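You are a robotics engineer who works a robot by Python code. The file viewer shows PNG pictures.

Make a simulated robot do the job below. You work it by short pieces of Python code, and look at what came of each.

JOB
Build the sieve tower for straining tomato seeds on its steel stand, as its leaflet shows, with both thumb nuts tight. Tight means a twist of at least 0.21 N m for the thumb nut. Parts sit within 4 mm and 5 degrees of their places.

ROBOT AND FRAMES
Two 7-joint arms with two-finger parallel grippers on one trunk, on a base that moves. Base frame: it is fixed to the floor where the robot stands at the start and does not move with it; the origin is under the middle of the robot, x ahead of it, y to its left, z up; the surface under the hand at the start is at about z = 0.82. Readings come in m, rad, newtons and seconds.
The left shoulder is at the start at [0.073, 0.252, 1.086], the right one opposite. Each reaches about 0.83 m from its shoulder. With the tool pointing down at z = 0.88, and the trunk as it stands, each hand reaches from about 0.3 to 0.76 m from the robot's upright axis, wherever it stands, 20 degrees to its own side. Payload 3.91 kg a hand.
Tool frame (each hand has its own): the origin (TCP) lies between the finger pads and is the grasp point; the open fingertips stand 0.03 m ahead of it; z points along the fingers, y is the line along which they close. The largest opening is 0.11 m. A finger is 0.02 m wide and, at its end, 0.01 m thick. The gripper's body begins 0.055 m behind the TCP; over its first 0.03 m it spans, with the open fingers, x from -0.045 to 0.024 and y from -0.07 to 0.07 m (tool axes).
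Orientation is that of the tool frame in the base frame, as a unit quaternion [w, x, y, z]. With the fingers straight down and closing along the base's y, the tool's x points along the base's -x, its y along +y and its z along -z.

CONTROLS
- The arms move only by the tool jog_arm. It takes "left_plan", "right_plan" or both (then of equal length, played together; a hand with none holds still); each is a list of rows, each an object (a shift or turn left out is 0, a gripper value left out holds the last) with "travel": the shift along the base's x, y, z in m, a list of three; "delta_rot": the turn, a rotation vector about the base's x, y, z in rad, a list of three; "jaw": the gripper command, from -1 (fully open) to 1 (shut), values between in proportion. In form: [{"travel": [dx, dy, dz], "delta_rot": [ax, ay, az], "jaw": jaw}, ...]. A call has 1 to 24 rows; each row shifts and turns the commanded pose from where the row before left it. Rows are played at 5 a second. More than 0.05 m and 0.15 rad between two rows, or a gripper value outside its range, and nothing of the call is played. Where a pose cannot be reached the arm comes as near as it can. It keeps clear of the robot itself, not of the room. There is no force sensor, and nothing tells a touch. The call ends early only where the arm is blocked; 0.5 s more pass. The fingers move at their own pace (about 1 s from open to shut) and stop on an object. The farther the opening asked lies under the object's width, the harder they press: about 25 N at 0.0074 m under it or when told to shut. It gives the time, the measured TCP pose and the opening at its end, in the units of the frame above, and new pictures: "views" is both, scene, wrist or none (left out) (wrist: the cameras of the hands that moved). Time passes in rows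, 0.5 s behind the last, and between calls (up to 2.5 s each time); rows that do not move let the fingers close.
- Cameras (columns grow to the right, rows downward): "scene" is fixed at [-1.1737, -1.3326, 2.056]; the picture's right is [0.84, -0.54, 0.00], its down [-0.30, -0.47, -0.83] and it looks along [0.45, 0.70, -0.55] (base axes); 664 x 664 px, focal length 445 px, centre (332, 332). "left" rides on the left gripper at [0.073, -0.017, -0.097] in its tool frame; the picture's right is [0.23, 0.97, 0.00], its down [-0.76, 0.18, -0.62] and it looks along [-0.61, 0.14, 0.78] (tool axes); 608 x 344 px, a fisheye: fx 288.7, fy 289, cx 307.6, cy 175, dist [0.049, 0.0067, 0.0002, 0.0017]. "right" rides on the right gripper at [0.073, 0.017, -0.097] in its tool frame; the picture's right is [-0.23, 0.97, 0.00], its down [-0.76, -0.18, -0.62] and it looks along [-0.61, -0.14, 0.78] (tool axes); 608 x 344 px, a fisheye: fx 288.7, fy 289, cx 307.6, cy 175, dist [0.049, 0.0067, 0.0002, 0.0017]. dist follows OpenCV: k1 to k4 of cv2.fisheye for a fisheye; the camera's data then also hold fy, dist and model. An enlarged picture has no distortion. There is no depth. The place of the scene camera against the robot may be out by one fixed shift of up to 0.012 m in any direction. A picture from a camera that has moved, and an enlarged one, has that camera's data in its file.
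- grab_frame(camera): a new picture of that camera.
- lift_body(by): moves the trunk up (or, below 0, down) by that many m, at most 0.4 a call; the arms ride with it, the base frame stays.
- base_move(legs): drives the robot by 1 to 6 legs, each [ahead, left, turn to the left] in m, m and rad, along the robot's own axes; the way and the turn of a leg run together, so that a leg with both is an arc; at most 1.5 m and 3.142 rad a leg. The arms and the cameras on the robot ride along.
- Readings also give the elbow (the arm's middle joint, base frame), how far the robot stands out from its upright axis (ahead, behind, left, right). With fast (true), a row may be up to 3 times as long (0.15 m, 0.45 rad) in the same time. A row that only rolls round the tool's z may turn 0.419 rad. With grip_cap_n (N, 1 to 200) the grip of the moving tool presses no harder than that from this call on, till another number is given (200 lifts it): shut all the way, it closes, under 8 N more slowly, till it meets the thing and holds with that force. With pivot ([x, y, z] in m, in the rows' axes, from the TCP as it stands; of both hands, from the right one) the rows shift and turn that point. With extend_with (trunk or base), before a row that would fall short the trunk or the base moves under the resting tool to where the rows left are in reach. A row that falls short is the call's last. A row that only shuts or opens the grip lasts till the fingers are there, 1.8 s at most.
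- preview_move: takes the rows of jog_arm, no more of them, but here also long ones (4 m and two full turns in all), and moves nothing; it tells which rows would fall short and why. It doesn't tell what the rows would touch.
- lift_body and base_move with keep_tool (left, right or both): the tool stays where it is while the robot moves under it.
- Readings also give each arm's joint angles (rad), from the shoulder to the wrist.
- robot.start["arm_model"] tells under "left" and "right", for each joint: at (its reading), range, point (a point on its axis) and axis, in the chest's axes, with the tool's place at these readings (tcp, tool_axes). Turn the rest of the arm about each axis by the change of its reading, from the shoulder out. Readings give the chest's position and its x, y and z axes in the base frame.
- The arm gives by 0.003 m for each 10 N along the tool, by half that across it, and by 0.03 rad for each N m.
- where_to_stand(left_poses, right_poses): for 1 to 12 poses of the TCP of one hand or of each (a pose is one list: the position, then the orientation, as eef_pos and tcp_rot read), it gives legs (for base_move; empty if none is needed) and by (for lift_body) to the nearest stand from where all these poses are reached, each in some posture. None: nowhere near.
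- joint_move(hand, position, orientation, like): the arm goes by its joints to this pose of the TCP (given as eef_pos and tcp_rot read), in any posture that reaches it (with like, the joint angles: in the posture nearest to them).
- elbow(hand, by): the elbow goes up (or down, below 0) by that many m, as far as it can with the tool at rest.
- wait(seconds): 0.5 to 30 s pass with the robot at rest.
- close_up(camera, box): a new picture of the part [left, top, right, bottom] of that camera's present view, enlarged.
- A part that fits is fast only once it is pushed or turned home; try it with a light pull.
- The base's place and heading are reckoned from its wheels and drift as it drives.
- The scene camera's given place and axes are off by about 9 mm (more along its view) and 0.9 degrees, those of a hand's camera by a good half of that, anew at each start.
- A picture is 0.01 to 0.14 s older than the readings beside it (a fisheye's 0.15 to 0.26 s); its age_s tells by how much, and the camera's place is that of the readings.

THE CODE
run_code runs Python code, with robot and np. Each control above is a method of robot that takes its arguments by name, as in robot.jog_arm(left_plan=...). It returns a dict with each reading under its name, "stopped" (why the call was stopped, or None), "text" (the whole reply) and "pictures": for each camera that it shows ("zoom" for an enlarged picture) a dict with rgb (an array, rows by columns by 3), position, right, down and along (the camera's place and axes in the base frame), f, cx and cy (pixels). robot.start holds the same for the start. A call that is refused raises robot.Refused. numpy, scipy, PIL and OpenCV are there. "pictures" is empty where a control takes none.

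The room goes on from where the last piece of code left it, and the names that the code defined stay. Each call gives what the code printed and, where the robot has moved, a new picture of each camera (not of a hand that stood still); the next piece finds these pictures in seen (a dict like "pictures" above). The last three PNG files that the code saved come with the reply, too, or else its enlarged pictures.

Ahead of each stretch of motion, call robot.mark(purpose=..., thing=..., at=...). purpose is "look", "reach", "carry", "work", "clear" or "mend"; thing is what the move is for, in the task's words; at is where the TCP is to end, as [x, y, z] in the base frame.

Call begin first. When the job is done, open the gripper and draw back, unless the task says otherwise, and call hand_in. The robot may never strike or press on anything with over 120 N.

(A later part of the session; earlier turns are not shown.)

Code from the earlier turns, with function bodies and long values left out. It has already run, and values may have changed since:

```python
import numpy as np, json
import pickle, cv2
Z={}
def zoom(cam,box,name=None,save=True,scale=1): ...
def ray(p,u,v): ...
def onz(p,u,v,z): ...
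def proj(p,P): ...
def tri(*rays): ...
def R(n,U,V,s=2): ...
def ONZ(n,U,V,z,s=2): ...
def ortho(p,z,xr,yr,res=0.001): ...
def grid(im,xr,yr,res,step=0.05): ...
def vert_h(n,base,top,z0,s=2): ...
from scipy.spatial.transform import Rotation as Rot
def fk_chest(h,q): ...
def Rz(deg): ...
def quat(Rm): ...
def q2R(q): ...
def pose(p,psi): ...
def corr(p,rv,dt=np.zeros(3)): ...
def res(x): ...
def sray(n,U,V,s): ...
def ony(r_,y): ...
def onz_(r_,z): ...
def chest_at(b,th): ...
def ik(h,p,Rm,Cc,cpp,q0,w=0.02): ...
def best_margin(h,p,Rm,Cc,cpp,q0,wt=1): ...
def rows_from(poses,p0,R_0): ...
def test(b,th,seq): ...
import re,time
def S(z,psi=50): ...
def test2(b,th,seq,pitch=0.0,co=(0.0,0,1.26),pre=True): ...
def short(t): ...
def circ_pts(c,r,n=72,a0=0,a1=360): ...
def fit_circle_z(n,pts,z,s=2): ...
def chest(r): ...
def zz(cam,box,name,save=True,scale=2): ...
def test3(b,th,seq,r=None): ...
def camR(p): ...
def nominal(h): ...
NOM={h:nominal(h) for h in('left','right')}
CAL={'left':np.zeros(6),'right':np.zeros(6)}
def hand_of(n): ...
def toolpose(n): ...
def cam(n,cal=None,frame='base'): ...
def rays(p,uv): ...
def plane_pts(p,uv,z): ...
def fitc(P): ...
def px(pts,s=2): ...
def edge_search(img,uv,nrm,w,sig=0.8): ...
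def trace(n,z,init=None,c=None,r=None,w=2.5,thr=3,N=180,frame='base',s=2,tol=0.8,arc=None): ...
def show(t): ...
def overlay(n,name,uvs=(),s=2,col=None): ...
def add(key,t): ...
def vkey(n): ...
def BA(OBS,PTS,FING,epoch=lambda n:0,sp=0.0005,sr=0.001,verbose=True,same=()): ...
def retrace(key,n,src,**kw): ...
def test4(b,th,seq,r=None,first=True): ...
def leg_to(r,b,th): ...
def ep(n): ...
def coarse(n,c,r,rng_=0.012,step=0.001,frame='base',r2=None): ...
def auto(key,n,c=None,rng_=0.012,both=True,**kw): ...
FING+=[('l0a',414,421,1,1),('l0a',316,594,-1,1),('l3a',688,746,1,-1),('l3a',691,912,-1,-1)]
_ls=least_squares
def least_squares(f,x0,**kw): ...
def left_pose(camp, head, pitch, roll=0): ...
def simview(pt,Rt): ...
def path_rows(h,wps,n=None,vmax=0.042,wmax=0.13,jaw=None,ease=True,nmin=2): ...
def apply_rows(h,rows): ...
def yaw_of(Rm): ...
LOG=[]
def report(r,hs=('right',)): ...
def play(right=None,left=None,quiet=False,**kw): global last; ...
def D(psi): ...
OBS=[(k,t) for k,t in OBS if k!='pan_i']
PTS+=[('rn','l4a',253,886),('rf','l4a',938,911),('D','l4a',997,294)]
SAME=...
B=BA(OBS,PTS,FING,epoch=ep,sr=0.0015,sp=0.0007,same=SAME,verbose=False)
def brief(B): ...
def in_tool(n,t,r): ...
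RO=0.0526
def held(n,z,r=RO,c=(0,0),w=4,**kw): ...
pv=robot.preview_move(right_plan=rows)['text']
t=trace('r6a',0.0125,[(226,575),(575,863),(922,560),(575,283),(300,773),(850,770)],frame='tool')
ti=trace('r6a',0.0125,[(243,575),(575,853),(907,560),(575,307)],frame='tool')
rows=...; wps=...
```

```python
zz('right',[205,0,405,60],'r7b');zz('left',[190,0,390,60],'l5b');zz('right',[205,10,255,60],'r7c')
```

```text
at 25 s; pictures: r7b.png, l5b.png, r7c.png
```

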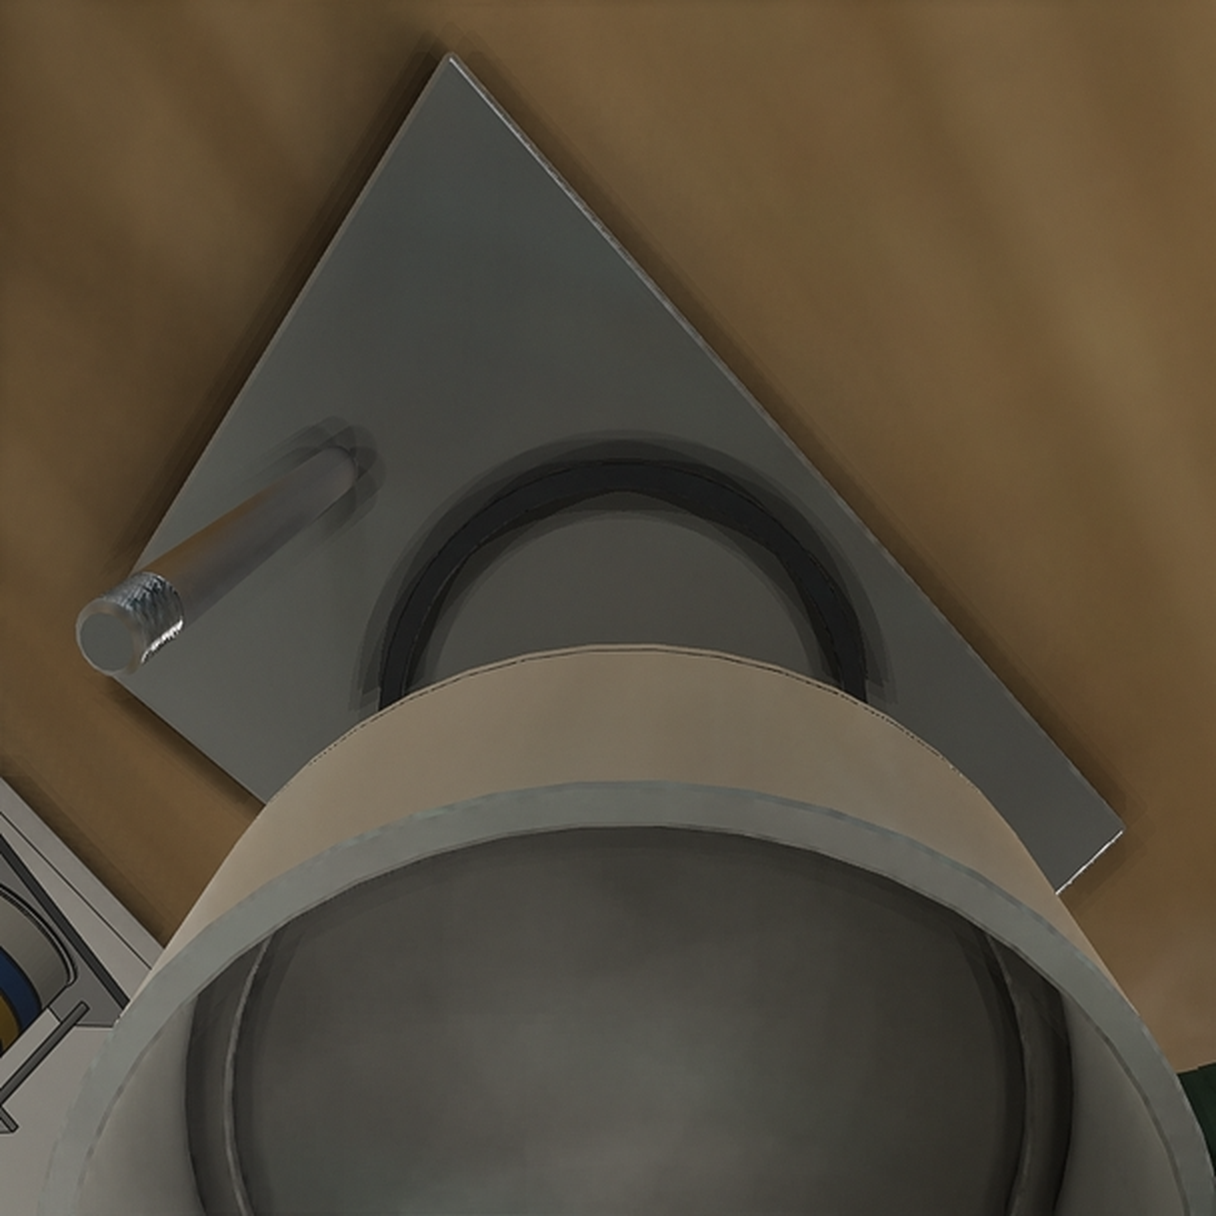

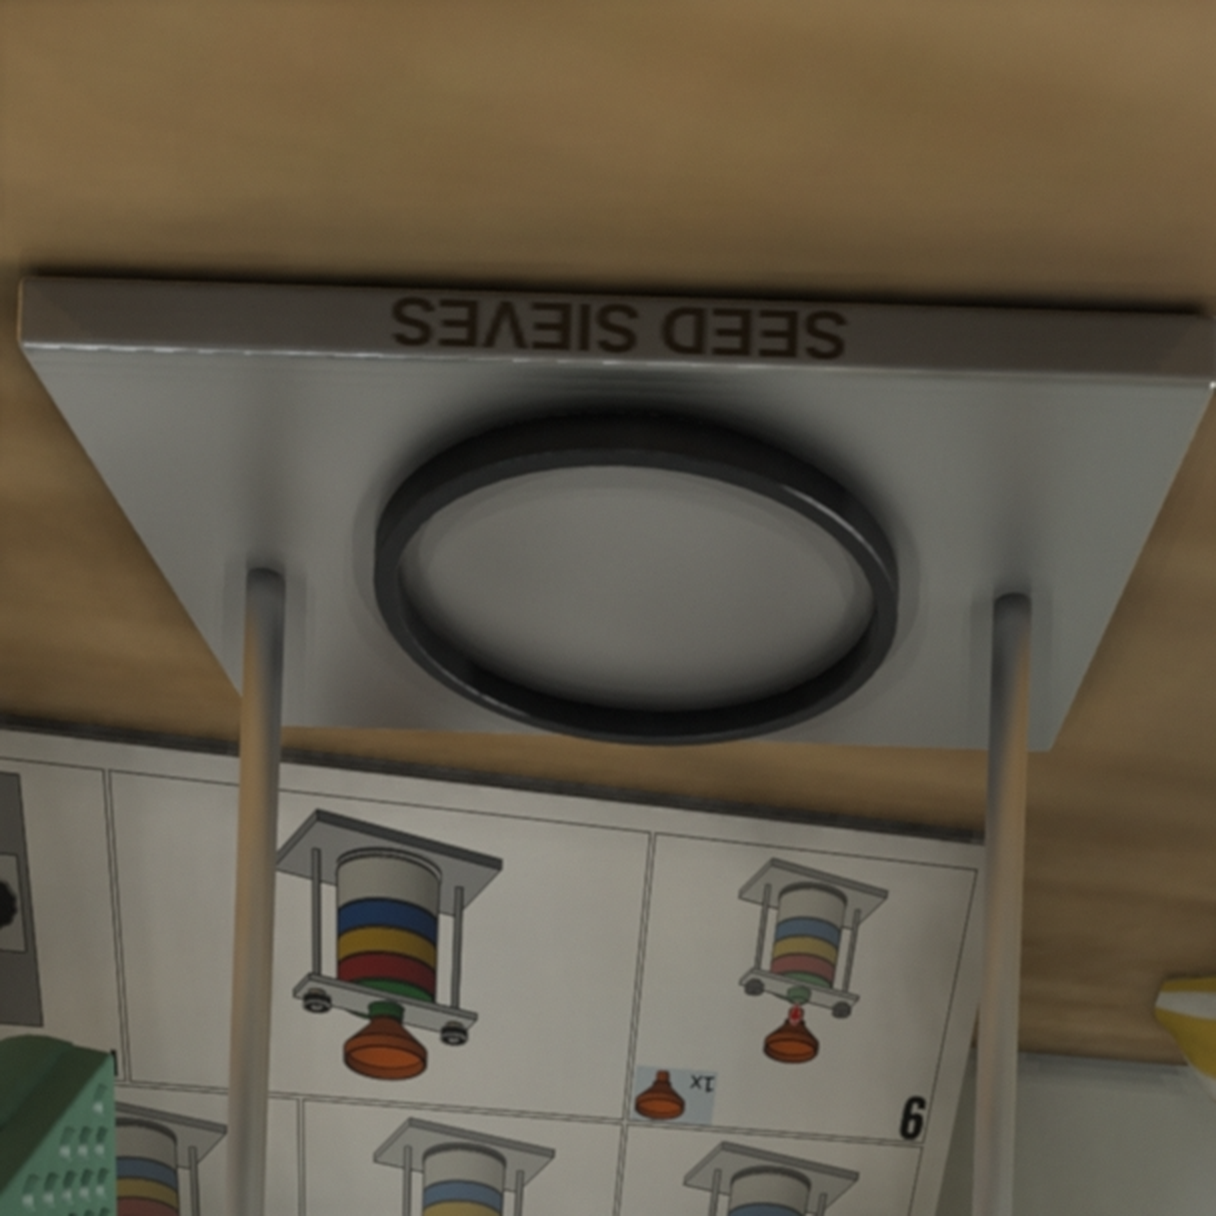

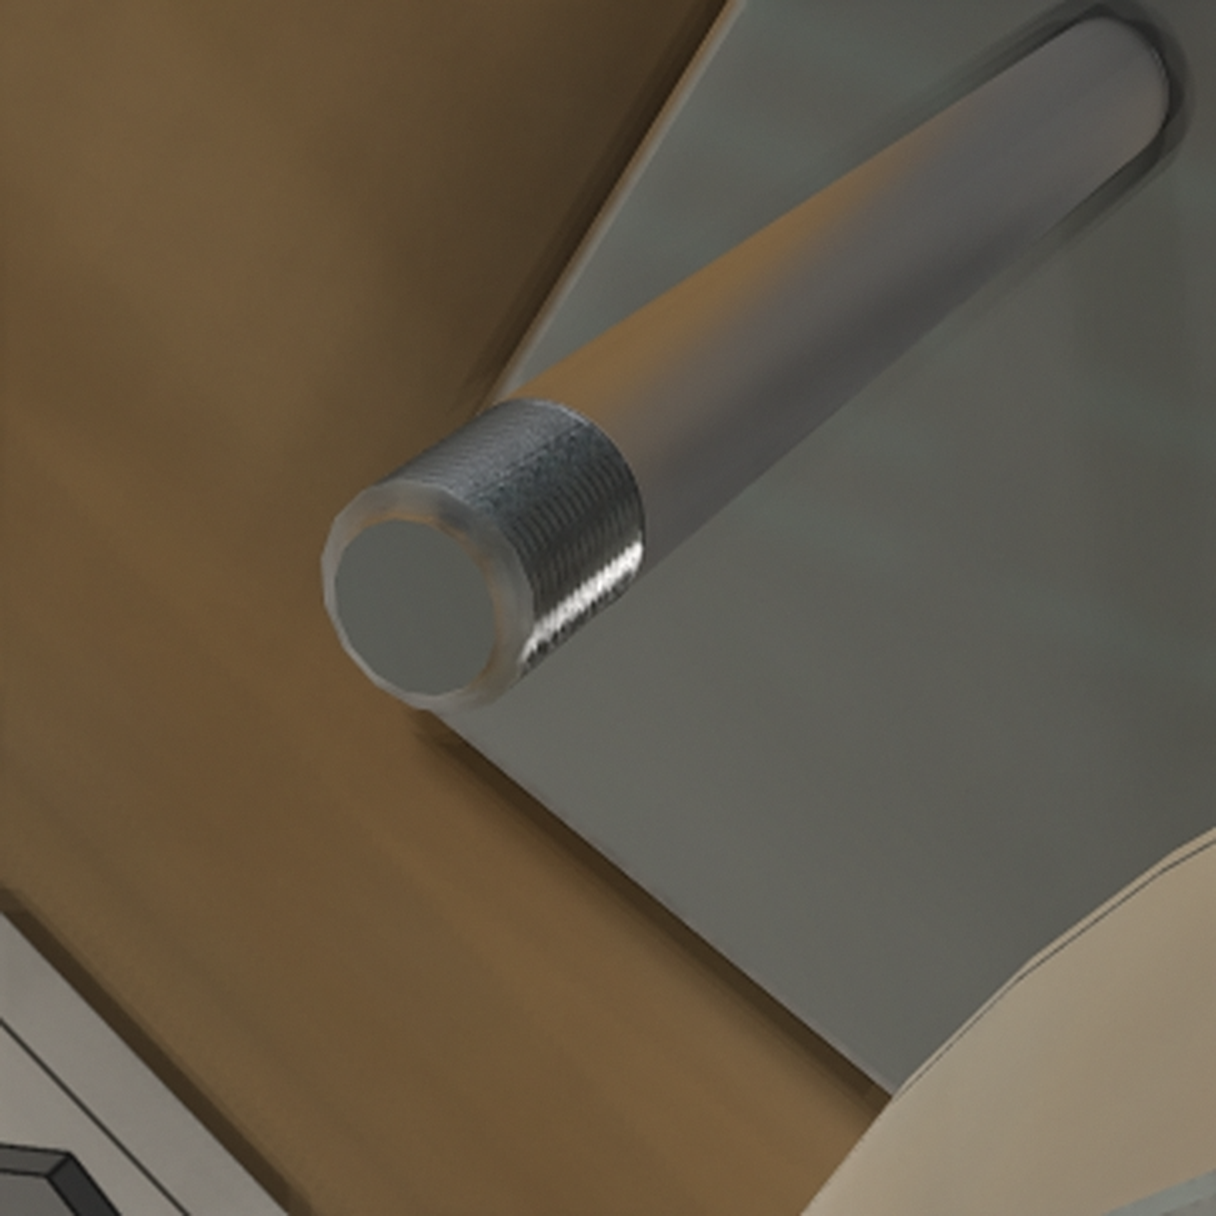

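```python
def BA2(OBS,PTS,FING,epoch=ep,sp=0.0007,sr=0.0015,same=(),extra=None,verbose=True,init=None,w=None):
    views=sorted({vkey(t['n']) for k,t in OBS}|{vkey(p[1]) for p in PTS})
    ck=sorted({k for k,t in OBS});pk=sorted({p[0] for p in PTS});ne=2
    x0=[CAL['right'],CAL['left'],np.concatenate([B['views'].get(v,np.zeros(6)) for v in views]),B['ep'],[0.01,0.055,0.03]]
    for k in ck:
        t=[t for kk,t in OBS if kk==k][0];x0.append(B['circ'].get(k,np.r_[t['c'],t['r']]))
    for k in pk:
        x0.append(B['pts'][k] if k in B['pts'] else init[k] if init and k in init else tri(*[ray(cam(p[1]),*px(p[2:4])) for p in PTS if p[0]==k])[0])
    x0=np.concatenate(x0);iv=12;ie=iv+6*len(views);ifg=ie+3*ne;ic=ifg+3;ip=ic+4*len(ck)
    names={t['n'] for k,t in OBS}|{p[1] for p in PTS};TP={n:toolpose(n) for n in names};VI={n:views.index(vkey(n)) for n in names}
    def f(x,detail=False):
        cal={'right':x[:6],'left':x[6:12]};cams={}
        Mh={h:Rot.from_rotvec(cal[h][:3]).as_matrix()@NOM[h][0] for h in cal}
        Vr=Rot.from_rotvec(x[iv:ie].reshape(-1,6)[:,:3]).as_matrix()
        for n in names:
            h=hand_of(n);i=VI[n];Rt,pt=TP[n];Rt=Vr[i]@Rt;pt=pt+x[iv+6*i+3:iv+6*i+6];e=epoch(n)
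            if e>0:
                E=x[ie+3*(e-1):ie+3*e];c_,s_=np.cos(E[2]),np.sin(E[2]);M=np.array([[c_,-s_,0],[s_,c_,0],[0,0,1]]);Rt=M@Rt;pt=M@pt+np.array([E[0],E[1],0])
            Rc=Rt@Mh[h];cams[n]=dict(f=Z[n]['f'],cx=Z[n]['cx'],cy=Z[n]['cy'],position=pt+Rt@(NOM[h][1]+cal[h][3:]),right=Rc[:,0],down=Rc[:,1],along=Rc[:,2])
        Cd={k:x[ic+4*i:ic+4*i+4] for i,k in enumerate(ck)};Pd={k:x[ip+3*i:ip+3*i+3] for i,k in enumerate(pk)}
        out=[];det=[]
        for k,t in OBS:
            c=Cd[k];p=cams[t['n']];Q,d=plane_pts(p,t['uv'][::4],c[2])
            e=(np.linalg.norm(Q[:,:2]-c[:2],axis=1)-c[3])/d*p['f'];out.append(e/(0.8 if t['n'][0]=='r' else 1.5))
            if detail and np.sqrt((e**2).mean())>0.5: det.append((k,t['n'],round(float(np.sqrt((e**2).mean())),2)))
        for k,n,U,V in PTS:
            e=proj(cams[n],Pd[k])[0]-px([U,V]);sg=max(0.7,Z[n]['f']/1500)*(2.5 if k in('bn','bf') else 1);out.append(e/sg)
            if detail and np.abs(e/sg).max()>1.2: det.append((k,n,e.round(1)))
        w_,yy,zt=x[ifg:ifg+3]
        for n,U,V,sx,sy in FING:
            h=hand_of(n);Rc=Mh[h];e=proj(dict(f=Z[n]['f'],cx=Z[n]['cx'],cy=Z[n]['cy'],position=NOM[h][1]+cal[h][3:],right=Rc[:,0],down=Rc[:,1],along=Rc[:,2]),np.array([sx*w_,sy*yy,zt]))[0]-px([U,V]);out.append(e/2.0)
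        out.append([(w_-0.01)/0.001,(yy-0.055)/0.0005,(zt-0.03)/0.0005])
        out.append(x[:12]/np.tile([.006]*3+[.003]*3,2));out.append(x[iv:ie]/np.tile([sr]*3+[sp]*3,len(views)));out.append(x[ie:ifg]/0.02)
        for a,b,idx,sg in same:
            if a in ck and b in ck: out.append((Cd[a]-Cd[b])[list(idx)]/sg)
        if extra: out.append(extra(Pd,Cd))
        return det if detail else np.concatenate(out)
    s=_ls(f,x0,method='lm',max_nfev=len(x0)*6)
    x=s.x;sd=np.sqrt(np.diag(np.linalg.pinv(s.jac.T@s.jac)))
    res=dict(right=x[:6],left=x[6:12],circ={k:x[ic+4*i:ic+4*i+4] for i,k in enumerate(ck)},pts={k:x[ip+3*i:ip+3*i+3] for i,k in enumerate(pk)},ep=x[ie:ifg],views={v:x[iv+6*i:iv+6*i+6] for i,v in enumerate(views)},sdp={k:sd[ip+3*i:ip+3*i+3] for i,k in enumerate(pk)})
    print('right',x[:6],'sd',sd[:6]);print('left',x[6:12],'sd',sd[6:12]);print('fing',x[ifg:ifg+3],'ep',x[ie:ifg]);print('bad',f(x,True))
    if verbose:
        for v in views: print(v[0],np.array(v[1]),res['views'][v])
    return res
def stand_c(P,Cd):
    e=[]
    for k in('B','C','D','bn','bf'): e.append(P[k][2]-P['A'][2])
    e+=list((P['A']+P['D']-P['B']-P['C'])[:2]);e+=list(((P['A']+P['D'])-(P['rn']+P['rf']))[:2]/2)
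    e+=list((P['rn']-P['bn'])[:2])+list((P['rf']-P['bf'])[:2]);e.append(P['rn'][2]-P['rf'][2])
    u=(P['B']-P['A'])[:2];u=u/np.linalg.norm(u);e.append(u@(P['C']-P['A'])[:2]);v=(P['rf']-P['rn'])[:2];e.append(u[0]*v[1]-u[1]*v[0])
    e.append((np.linalg.norm(v)-np.linalg.norm(P['h+']-P['h-']))/3)
    for a,b in(('ring_o',0),):
        if a in Cd: e+=list(Cd[a][:2]-(P['rn']+P['rf'])[:2]/2)
    return np.array(e)/2e-4
PTS+=[('A','r7b',451,56),('B','r7b',1124,829),('rn','r7c',414,607),('bn','r7c',1110,80),('A','l5b',21,346),('B','l5b',1213,385),('D','l5b',1050,750),('bn','l5b',265,578),('bf','l5b',1012,604),
('rn','l5a',269,888),('rf','l5a',955,910),('A','l4b',14,341),('B','l4b',1197,399),('bn','l4b',253,580),('bf','l4b',996,616),('bn','l0a',228,468),('bf','l0a',700,607),('bn','l2a',338,395),('bf','l2a',837,680)]
t0=time.time();B=BA2(OBS,PTS,FING,same=SAME,extra=stand_c,init={'bn':[0.6,0.16,0.833],'bf':[0.613,0.315,0.833]});print(time.time()-t0)
for k in('A','B','C','D','rn','rf','h+','h-'): print(k,B['pts'][k],B['sdp'][k])
print((B['pts']['rn']+B['pts']['rf'])/2,np.linalg.norm(B['pts']['rn']-B['pts']['rf']),B['circ']['pan_o'])
```

```text
right [-0.0047  0.0037  0.0023  0.0059  0.0007 -0.0038] sd [0.0008 0.0008 0.0016 0.0004 0.0002 0.0007]
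left [ 0.0022  0.004  -0.0058  0.0022  0.0016  0.0005] sd [0.0011 0.0014 0.0012 0.0004 0.0003 0.0006]
fing [0.0096 0.0555 0.0302] ep [ 0.0014  0.0005 -0.0055  0.0011  0.0009 -0.004 ]
bad [('A', 'l0a', array([-0.1, -1. ])), ('B', 'l0a', array([-1.2, -0.6])), ('C', 'l0a', array([1.2, 0.8])), ('rn', 'l0a', array([-0.2,  1. ])), ('C', 'l2a', array([ 1. , -0.2])), ('D', 'l2a', array([-1.8,  0.3])), ('rf', 'l2a', array([1. , 0.6])), ('rn', 'l3a', array([ 0.4, -1.2])), ('rf', 'l3a', array([-0.4,  1. ])), ('D', 'l4a', array([ 1. , -2.1])), ('D', 'l5b', array([-1.,  1.])), ('A', 'l4b', array([-1. ,  2.3])), ('bf', 'l4b', array([ 1.1, -2.3])), ('bn', 'l0a', array([-1.4, -2.1])), ('bf', 'l0a', array([-2.2, -1.6]))]
left [0.2995 0.2879 1.0176] [-0.0049  0.0041  0.0059  0.0002  0.0015 -0.0007]
left [0.2999 0.2877 1.0176] [ 0.0014 -0.0008 -0.0024  0.0008 -0.0007 -0.0008]
left [ 0.3593 -0.0272  1.2501] [ 0.0005 -0.0002 -0.0008 -0.0001 -0.0004  0.0005]
left [0.4008 0.0736 1.25  ] [-0.0007 -0.0005 -0.0017 -0.0005 -0.0005 -0.0001]
left [0.418  0.228  1.2504] [ 0.0012 -0.0016 -0.0024  0.0003 -0.0006  0.    ]
right [ 0.2686 -0.4483  1.2026] [ 0.0018  0.0003  0.0001 -0.      0.0006 -0.0003]
right [ 0.2689 -0.4481  1.2017] [-0.0002  0.0009  0.0009  0.0001 -0.0001 -0.0005]
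right [ 0.5065 -0.4727  1.0853] [-0.0016 -0.0006  0.0001  0.     -0.0006  0.0006]
right [ 0.5122 -0.4669  1.0854] [-0.0014 -0.0001  0.0001  0.0005  0.0005  0.0007]
right [ 0.5125 -0.467   1.087 ] [-0.0002  0.0004 -0.0001 -0.     -0.0001 -0.001 ]
right [ 0.5193 -0.4788  1.011 ] [ 0.0001 -0.0001 -0.0008  0.     -0.0002  0.0011]
right [0.5432 0.1884 1.1922] [-0.0009  0.0013 -0.0002 -0.0014  0.0007  0.0004]
3.992569923400879
A [0.5345 0.1447 0.8339] [0.0005 0.0004 0.0008]
B [0.5531 0.3405 0.834 ] [0.0006 0.0005 0.0008]
C [0.6611 0.1325 0.8338] [0.0007 0.0005 0.0008]
D [0.6796 0.3285 0.834 ] [0.0007 0.0005 0.0008]
rn [0.5999 0.1592 1.007 ] [0.0006 0.0004 0.0006]
rf [0.6145 0.3134 1.0067] [0.0006 0.0005 0.0006]
h+ [ 0.348  -0.4146  0.8445] [0.0006 0.0006 0.0011]
h- [ 0.2949 -0.5606  0.8309] [0.0006 0.0007 0.001 ]
[0.6072 0.2363 1.0068] 0.15490823564859926 [ 0.5449 -0.5474  0.8769  0.0525]
at 25 s; pictures: none, as the robot has not moved
```

```python
CAL['right']=B['right'].copy();CAL['left']=B['left'].copy()
for n in['l4a','l4b','l5a','l5b']: print(n,Z[n]['position'],Z[n]['right'],Z[n]['along'],Z[n]['age_s'],Z[n]['f'],Z[n]['cx'],Z[n]['cy'])
zz('right',[130,0,480,320],'r7d',save=False);zz('left',[180,10,400,230],'l5d',save=False)
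for a,b in(('r7a','r7d'),('l5a','l5d'),('l4a','l5a')):
    ga=cv2.cvtColor(Z[a]['rgb'],cv2.COLOR_RGB2GRAY).astype(np.float32);gb=cv2.cvtColor(Z[b]['rgb'],cv2.COLOR_RGB2GRAY).astype(np.float32)
    print(a,b,cv2.phaseCorrelate(ga[:250,:200],gb[:250,:200]),Z[a]['position']-Z[b]['position'],Rot.from_matrix(camR(Z[a])@camR(Z[b]).T).as_rotvec())
for t_,c_,r_ in LOG: print(t_,r_['left_eef_pos'],r_['left_tcp_rot'],r_['left_joint angles'],r_['chest axes'])
```

```text
l4a [0.2995 0.2879 1.0176] [ 0.0962  0.995  -0.0281] [ 0.9954 -0.0963 -0.0007] 0.218 687.7 357.1 464.5
l4b [0.2995 0.2879 1.0176] [ 0.0962  0.995  -0.0281] [ 0.9954 -0.0963 -0.0007] 0.218 752.3 361.4 729.5
l5a [0.2999 0.2877 1.0176] [ 0.095   0.9951 -0.029 ] [ 0.9955 -0.0951 -0.0018] 0.216 687.7 357.1 464.5
l5b [0.2999 0.2877 1.0176] [ 0.095   0.9951 -0.029 ] [ 0.9955 -0.0951 -0.0018] 0.216 752.3 361.4 729.5
r7a r7d ((-0.0017786286692142994, -0.007110961360695001), 1.0047660559082032) [0. 0. 0.] [0. 0. 0.]
l5a l5d ((0.011656286533479943, -0.02398555984620998), 0.9764547143554687) [0. 0. 0.] [0. 0. 0.]
l4a l5a ((8.24240747984679, -2.5187496347307956), 0.4961769918823242) [-0.0004  0.0002  0.    ] [ 0.0008 -0.0012 -0.0012]
18.2 [0.4218, 0.2764, 1.0161] [0.434, 0.141, 0.89, 0.016] [1.599, 0.555, -1.92, 2.241, -2.82, 0.993, -1.899] [[0.8237, 0.5531, -0.1253], [-0.5575, 0.8302, -0.0001], [0.1039, 0.0699, 0.9921]]
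20.3 [0.4219, 0.2765, 1.0162] [0.434, 0.139, 0.89, 0.015] [1.6, 0.555, -1.918, 2.241, -2.819, 0.993, -1.899] [[0.8237, 0.5531, -0.1252], [-0.5575, 0.8302, 0.0], [0.1039, 0.0698, 0.9921]]
25.3 [0.4221, 0.2764, 1.016] [0.434, 0.139, 0.89, 0.016] [1.618, 0.553, -1.923, 2.248, -2.819, 0.998, -1.89] [[0.8225, 0.5523, -0.1356], [-0.5574, 0.8302, 0.0001], [0.1127, 0.0755, 0.9908]]
at 25 s; pictures: 165_zoom.png, 166_zoom.png
```

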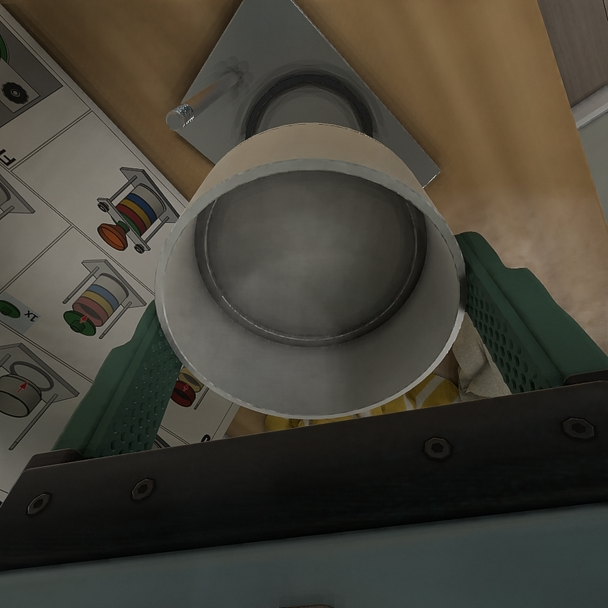

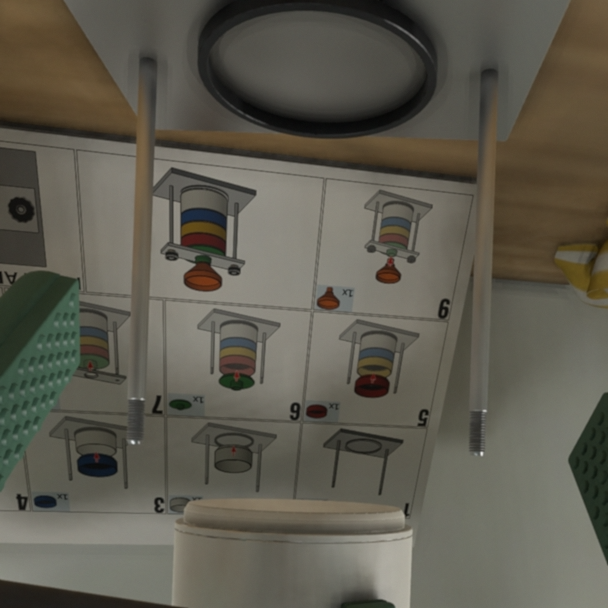

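```python
PTS=[p for p in PTS if not p[1].startswith('l4')]
B=BA2(OBS,PTS,FING,same=SAME,extra=stand_c,verbose=False)
CAL['right']=B['right'].copy();CAL['left']=B['left'].copy()
for k in('A','rn','rf'): print(k,B['pts'][k])
STC=(B['pts']['rn']+B['pts']['rf'])/2;print(STC)
def camv(n):
    p=cam(n);v=B['views'].get(vkey(n))
    if v is None: return p
    Rt,pt=toolpose(n);M=Rot.from_rotvec(v[:3]).as_matrix();q=dict(p)
    for k in('right','down','along'): q[k]=M@p[k]
    q['position']=pt+v[3:]+M@(p['position']-pt);return q
def side(n,U,V,c,p=None):
    """pixel -> (lateral offset, z) in the vertical plane through c that faces the camera"""
    p=p or camv(n);o,d=ray(p,*px([U,V]));nrm=np.array([c[0]-o[0],c[1]-o[1],0]);nrm/=np.linalg.norm(nrm)
    X=o+d*((np.array([c[0],c[1],0])-o)@nrm)/(d@nrm);lat=np.array([-nrm[1],nrm[0],0])
    return np.array([(X-[c[0],c[1],0])@lat,X[2]])
for UV in[(368,1030),(810,1045),(380,1004),(798,1018),(349,1048),(825,1062),(346,1190),(822,1190)]: print(UV,side('l5a',*UV,(0.604,0.2355)))
for UV in[(374,570),(899,603),(398,578),(874,603)]: print('ring',UV,side('l5b',*UV,STC))
t=trace('l5b',0.84,[(398,578),(874,603),(620,464),(520,478),(780,497)],arc=(80,270),w=3);show(t)
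t=trace('l5b',0.84,[(374,580),(899,603),(660,745),(500,710),(820,712)],arc=(-100,90),w=3);show(t)
```

```text
right [-0.0045  0.0037  0.0026  0.0056  0.0007 -0.0035] sd [0.0008 0.0008 0.0016 0.0004 0.0002 0.0007]
left [ 0.0029  0.0016 -0.0022  0.0022  0.002   0.001 ] sd [0.0012 0.0014 0.0013 0.0004 0.0003 0.0007]
fing [0.0096 0.0553 0.0301] ep [ 0.0007 -0.0001 -0.0043  0.0006  0.0004 -0.0027]
bad [('B', 'l0a', array([-0.8, -0.7])), ('C', 'l0a', array([1.3, 0.6])), ('rn', 'l0a', array([-0.4,  1.1])), ('C', 'l2a', array([ 1.1, -0.2])), ('D', 'l2a', array([-1.3, -0.2])), ('rf', 'l2a', array([0.8, 0.6])), ('rf', 'l3a', array([-0.3,  0.9])), ('rf', 'l5a', array([-0.2, -1. ])), ('bn', 'l0a', array([-1.1, -2.2]))]
A [0.5353 0.1449 0.8332]
rn [0.6006 0.1595 1.0063]
rf [0.6152 0.314  1.0061]
[0.6079 0.2368 1.0062]
(368, 1030) [-0.0506  1.0374]
(810, 1045) [0.0477 1.0381]
(380, 1004) [-0.0482  1.0316]
(798, 1018) [0.0448 1.0321]
(349, 1048) [-0.0546  1.0414]
(825, 1062) [0.0513 1.0419]
(346, 1190) [-0.0542  1.0727]
(822, 1190) [0.0515 1.0708]
ring (374, 570) [-0.054   0.8331]
ring (899, 603) [0.0547 0.8316]
ring (398, 578) [-0.0491  0.8344]
ring (874, 603) [0.0494 0.8321]
l5b [0.6104 0.2365 0.84  ] 0.04984 rms 0.21 141
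l5b [0.6099 0.2367 0.84  ] 0.05379 rms 0.08 180
at 25 s; pictures: none, as the robot has not moved
```

```python
HOLD=[{'travel':[0,0,0]}]
robot.mark(purpose='carry',thing='pan',at=[0.6074,0.2365,0.898])
rows=path_rows('right',[([0.6074,0.2365,1.06],D(50)),([0.6074,0.2365,0.913],D(50))],vmax=0.035)
print(robot.preview_move(right_plan=rows)['text'])
r=play(right=rows+HOLD)
zz('right',[60,0,540,344],'r8a');zz('left',[180,10,400,230],'l6a');zz('left',[225,0,355,70],'l6b')
```

```text
every row is in reach
right t 27.1 pos [0.6069 0.2353 0.9133] yaw 49.9 d(mm) [-0.5 -1.2  0.3] drot(mrad) [-1. -3. -2.] w 0.104 
   q [1.33, 0.372, -1.428, 1.274, 1.23, -1.471, 0.614] elbow [0.5484, -0.0682, 1.1428] chest z 1.2609 stopped None
["right joints allow a turn about the tool's z of: [2.443, -3.665]"]
at 27 s; pictures: scene, right, r8a.png, l6a.png, l6b.png
```

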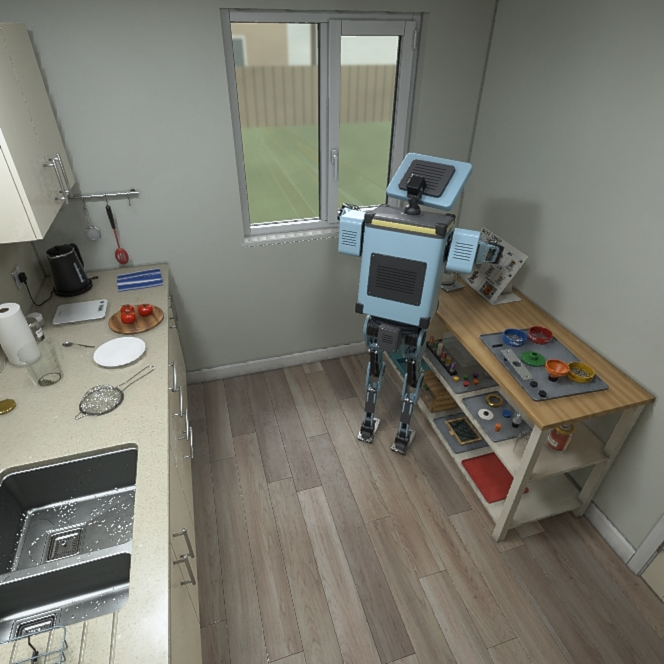

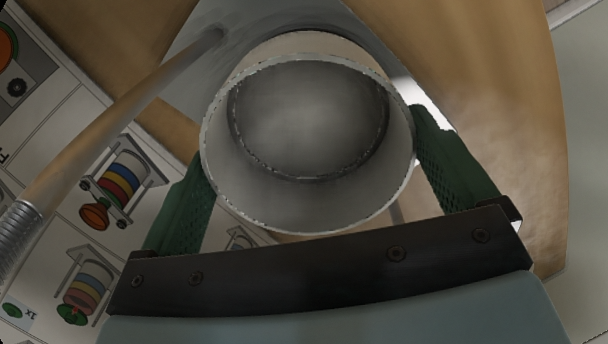

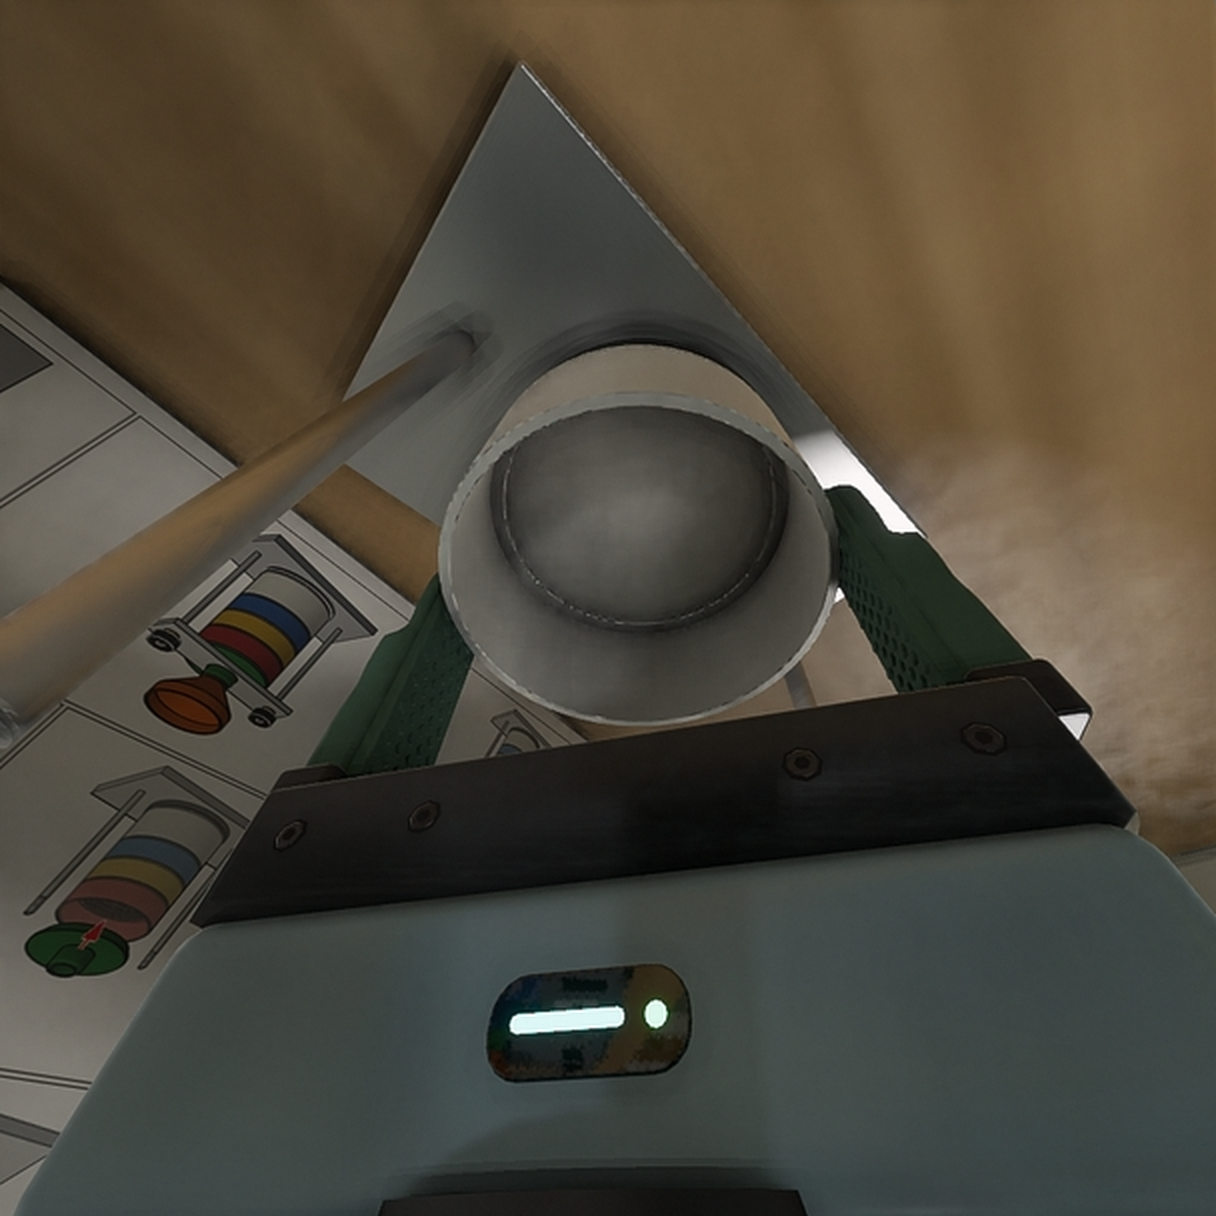

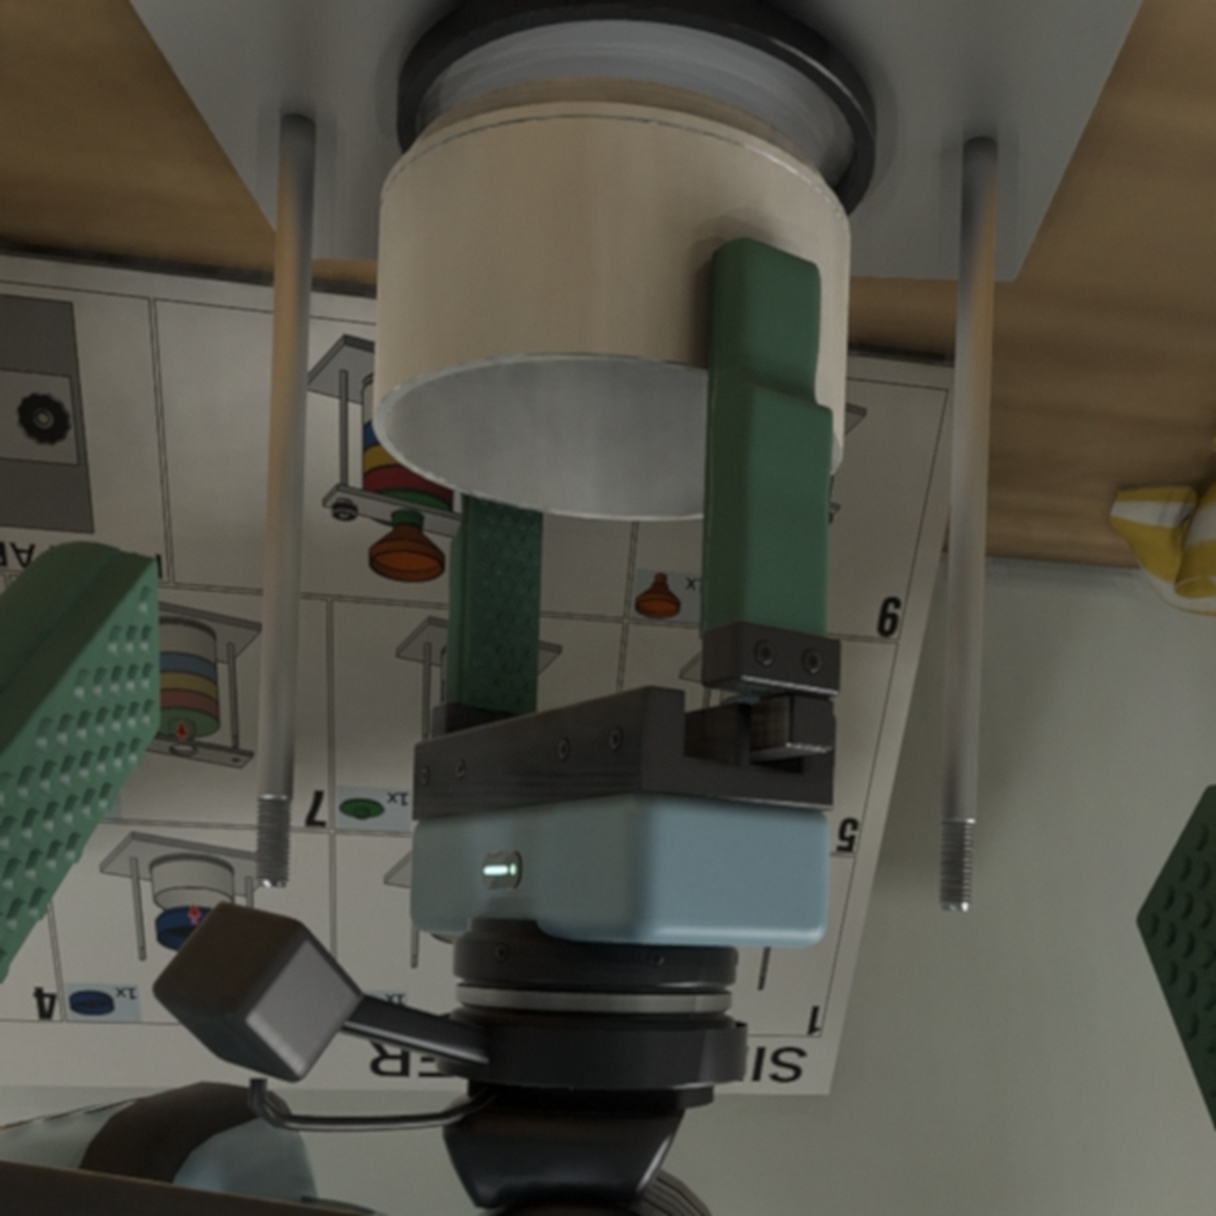

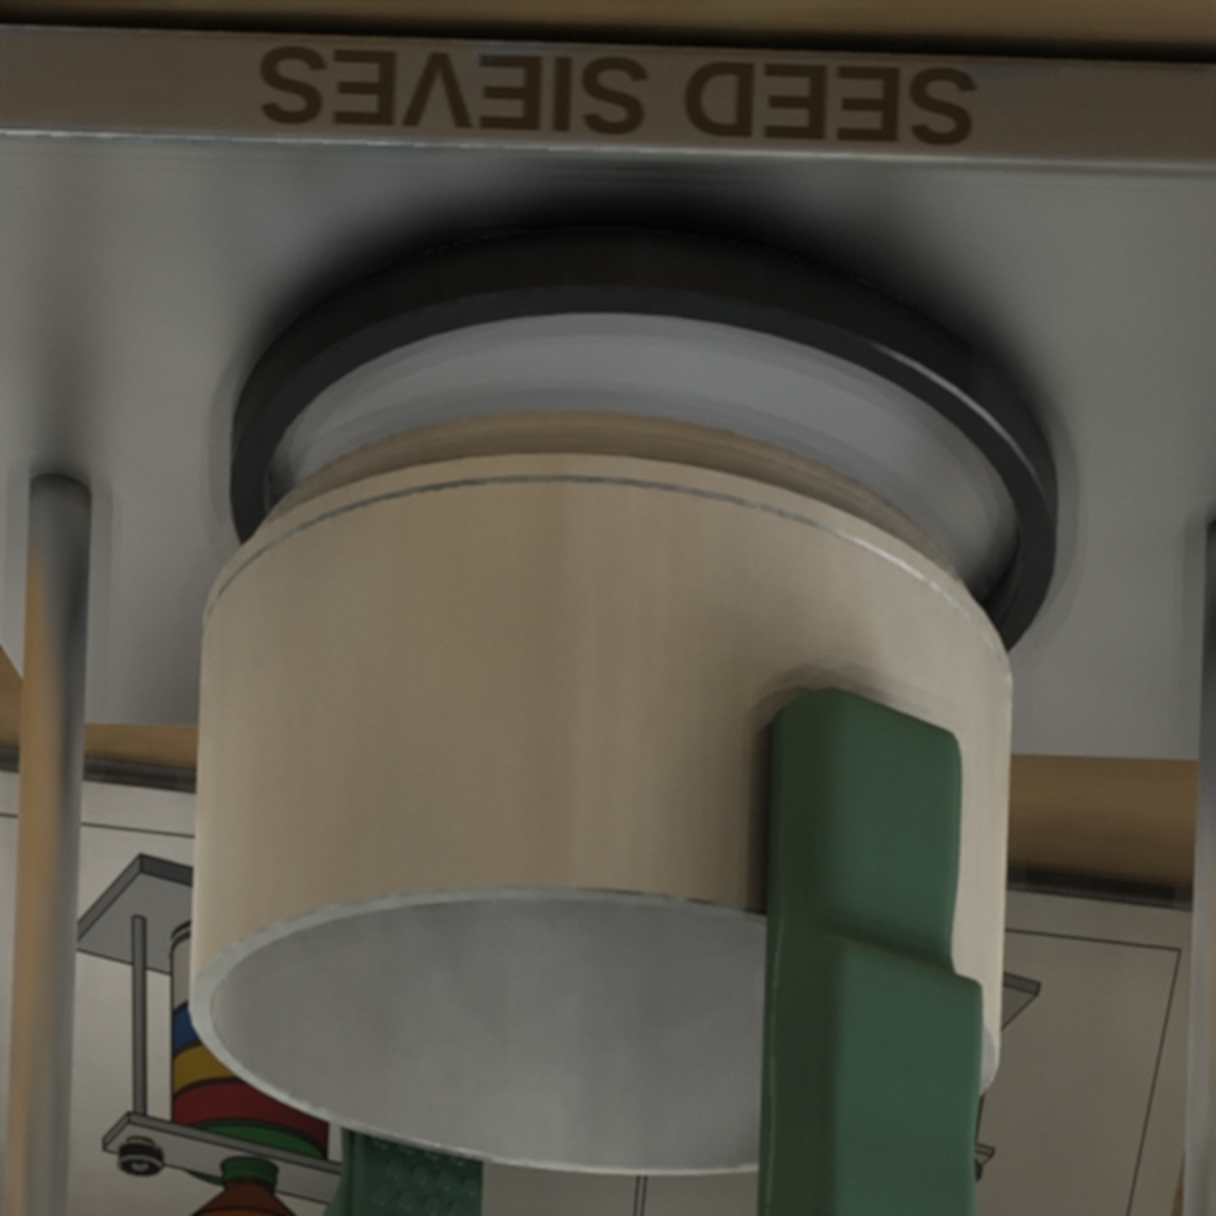

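```python
zz('right',[155,0,475,320],'r8b',save=False);zz('right',[170,0,350,40],'r8c');zz('left',[190,0,390,60],'l6c');zz('right',[0,170,90,300],'r8d')
```

```text
at 27 s; pictures: r8c.png, l6c.png, r8d.png
```

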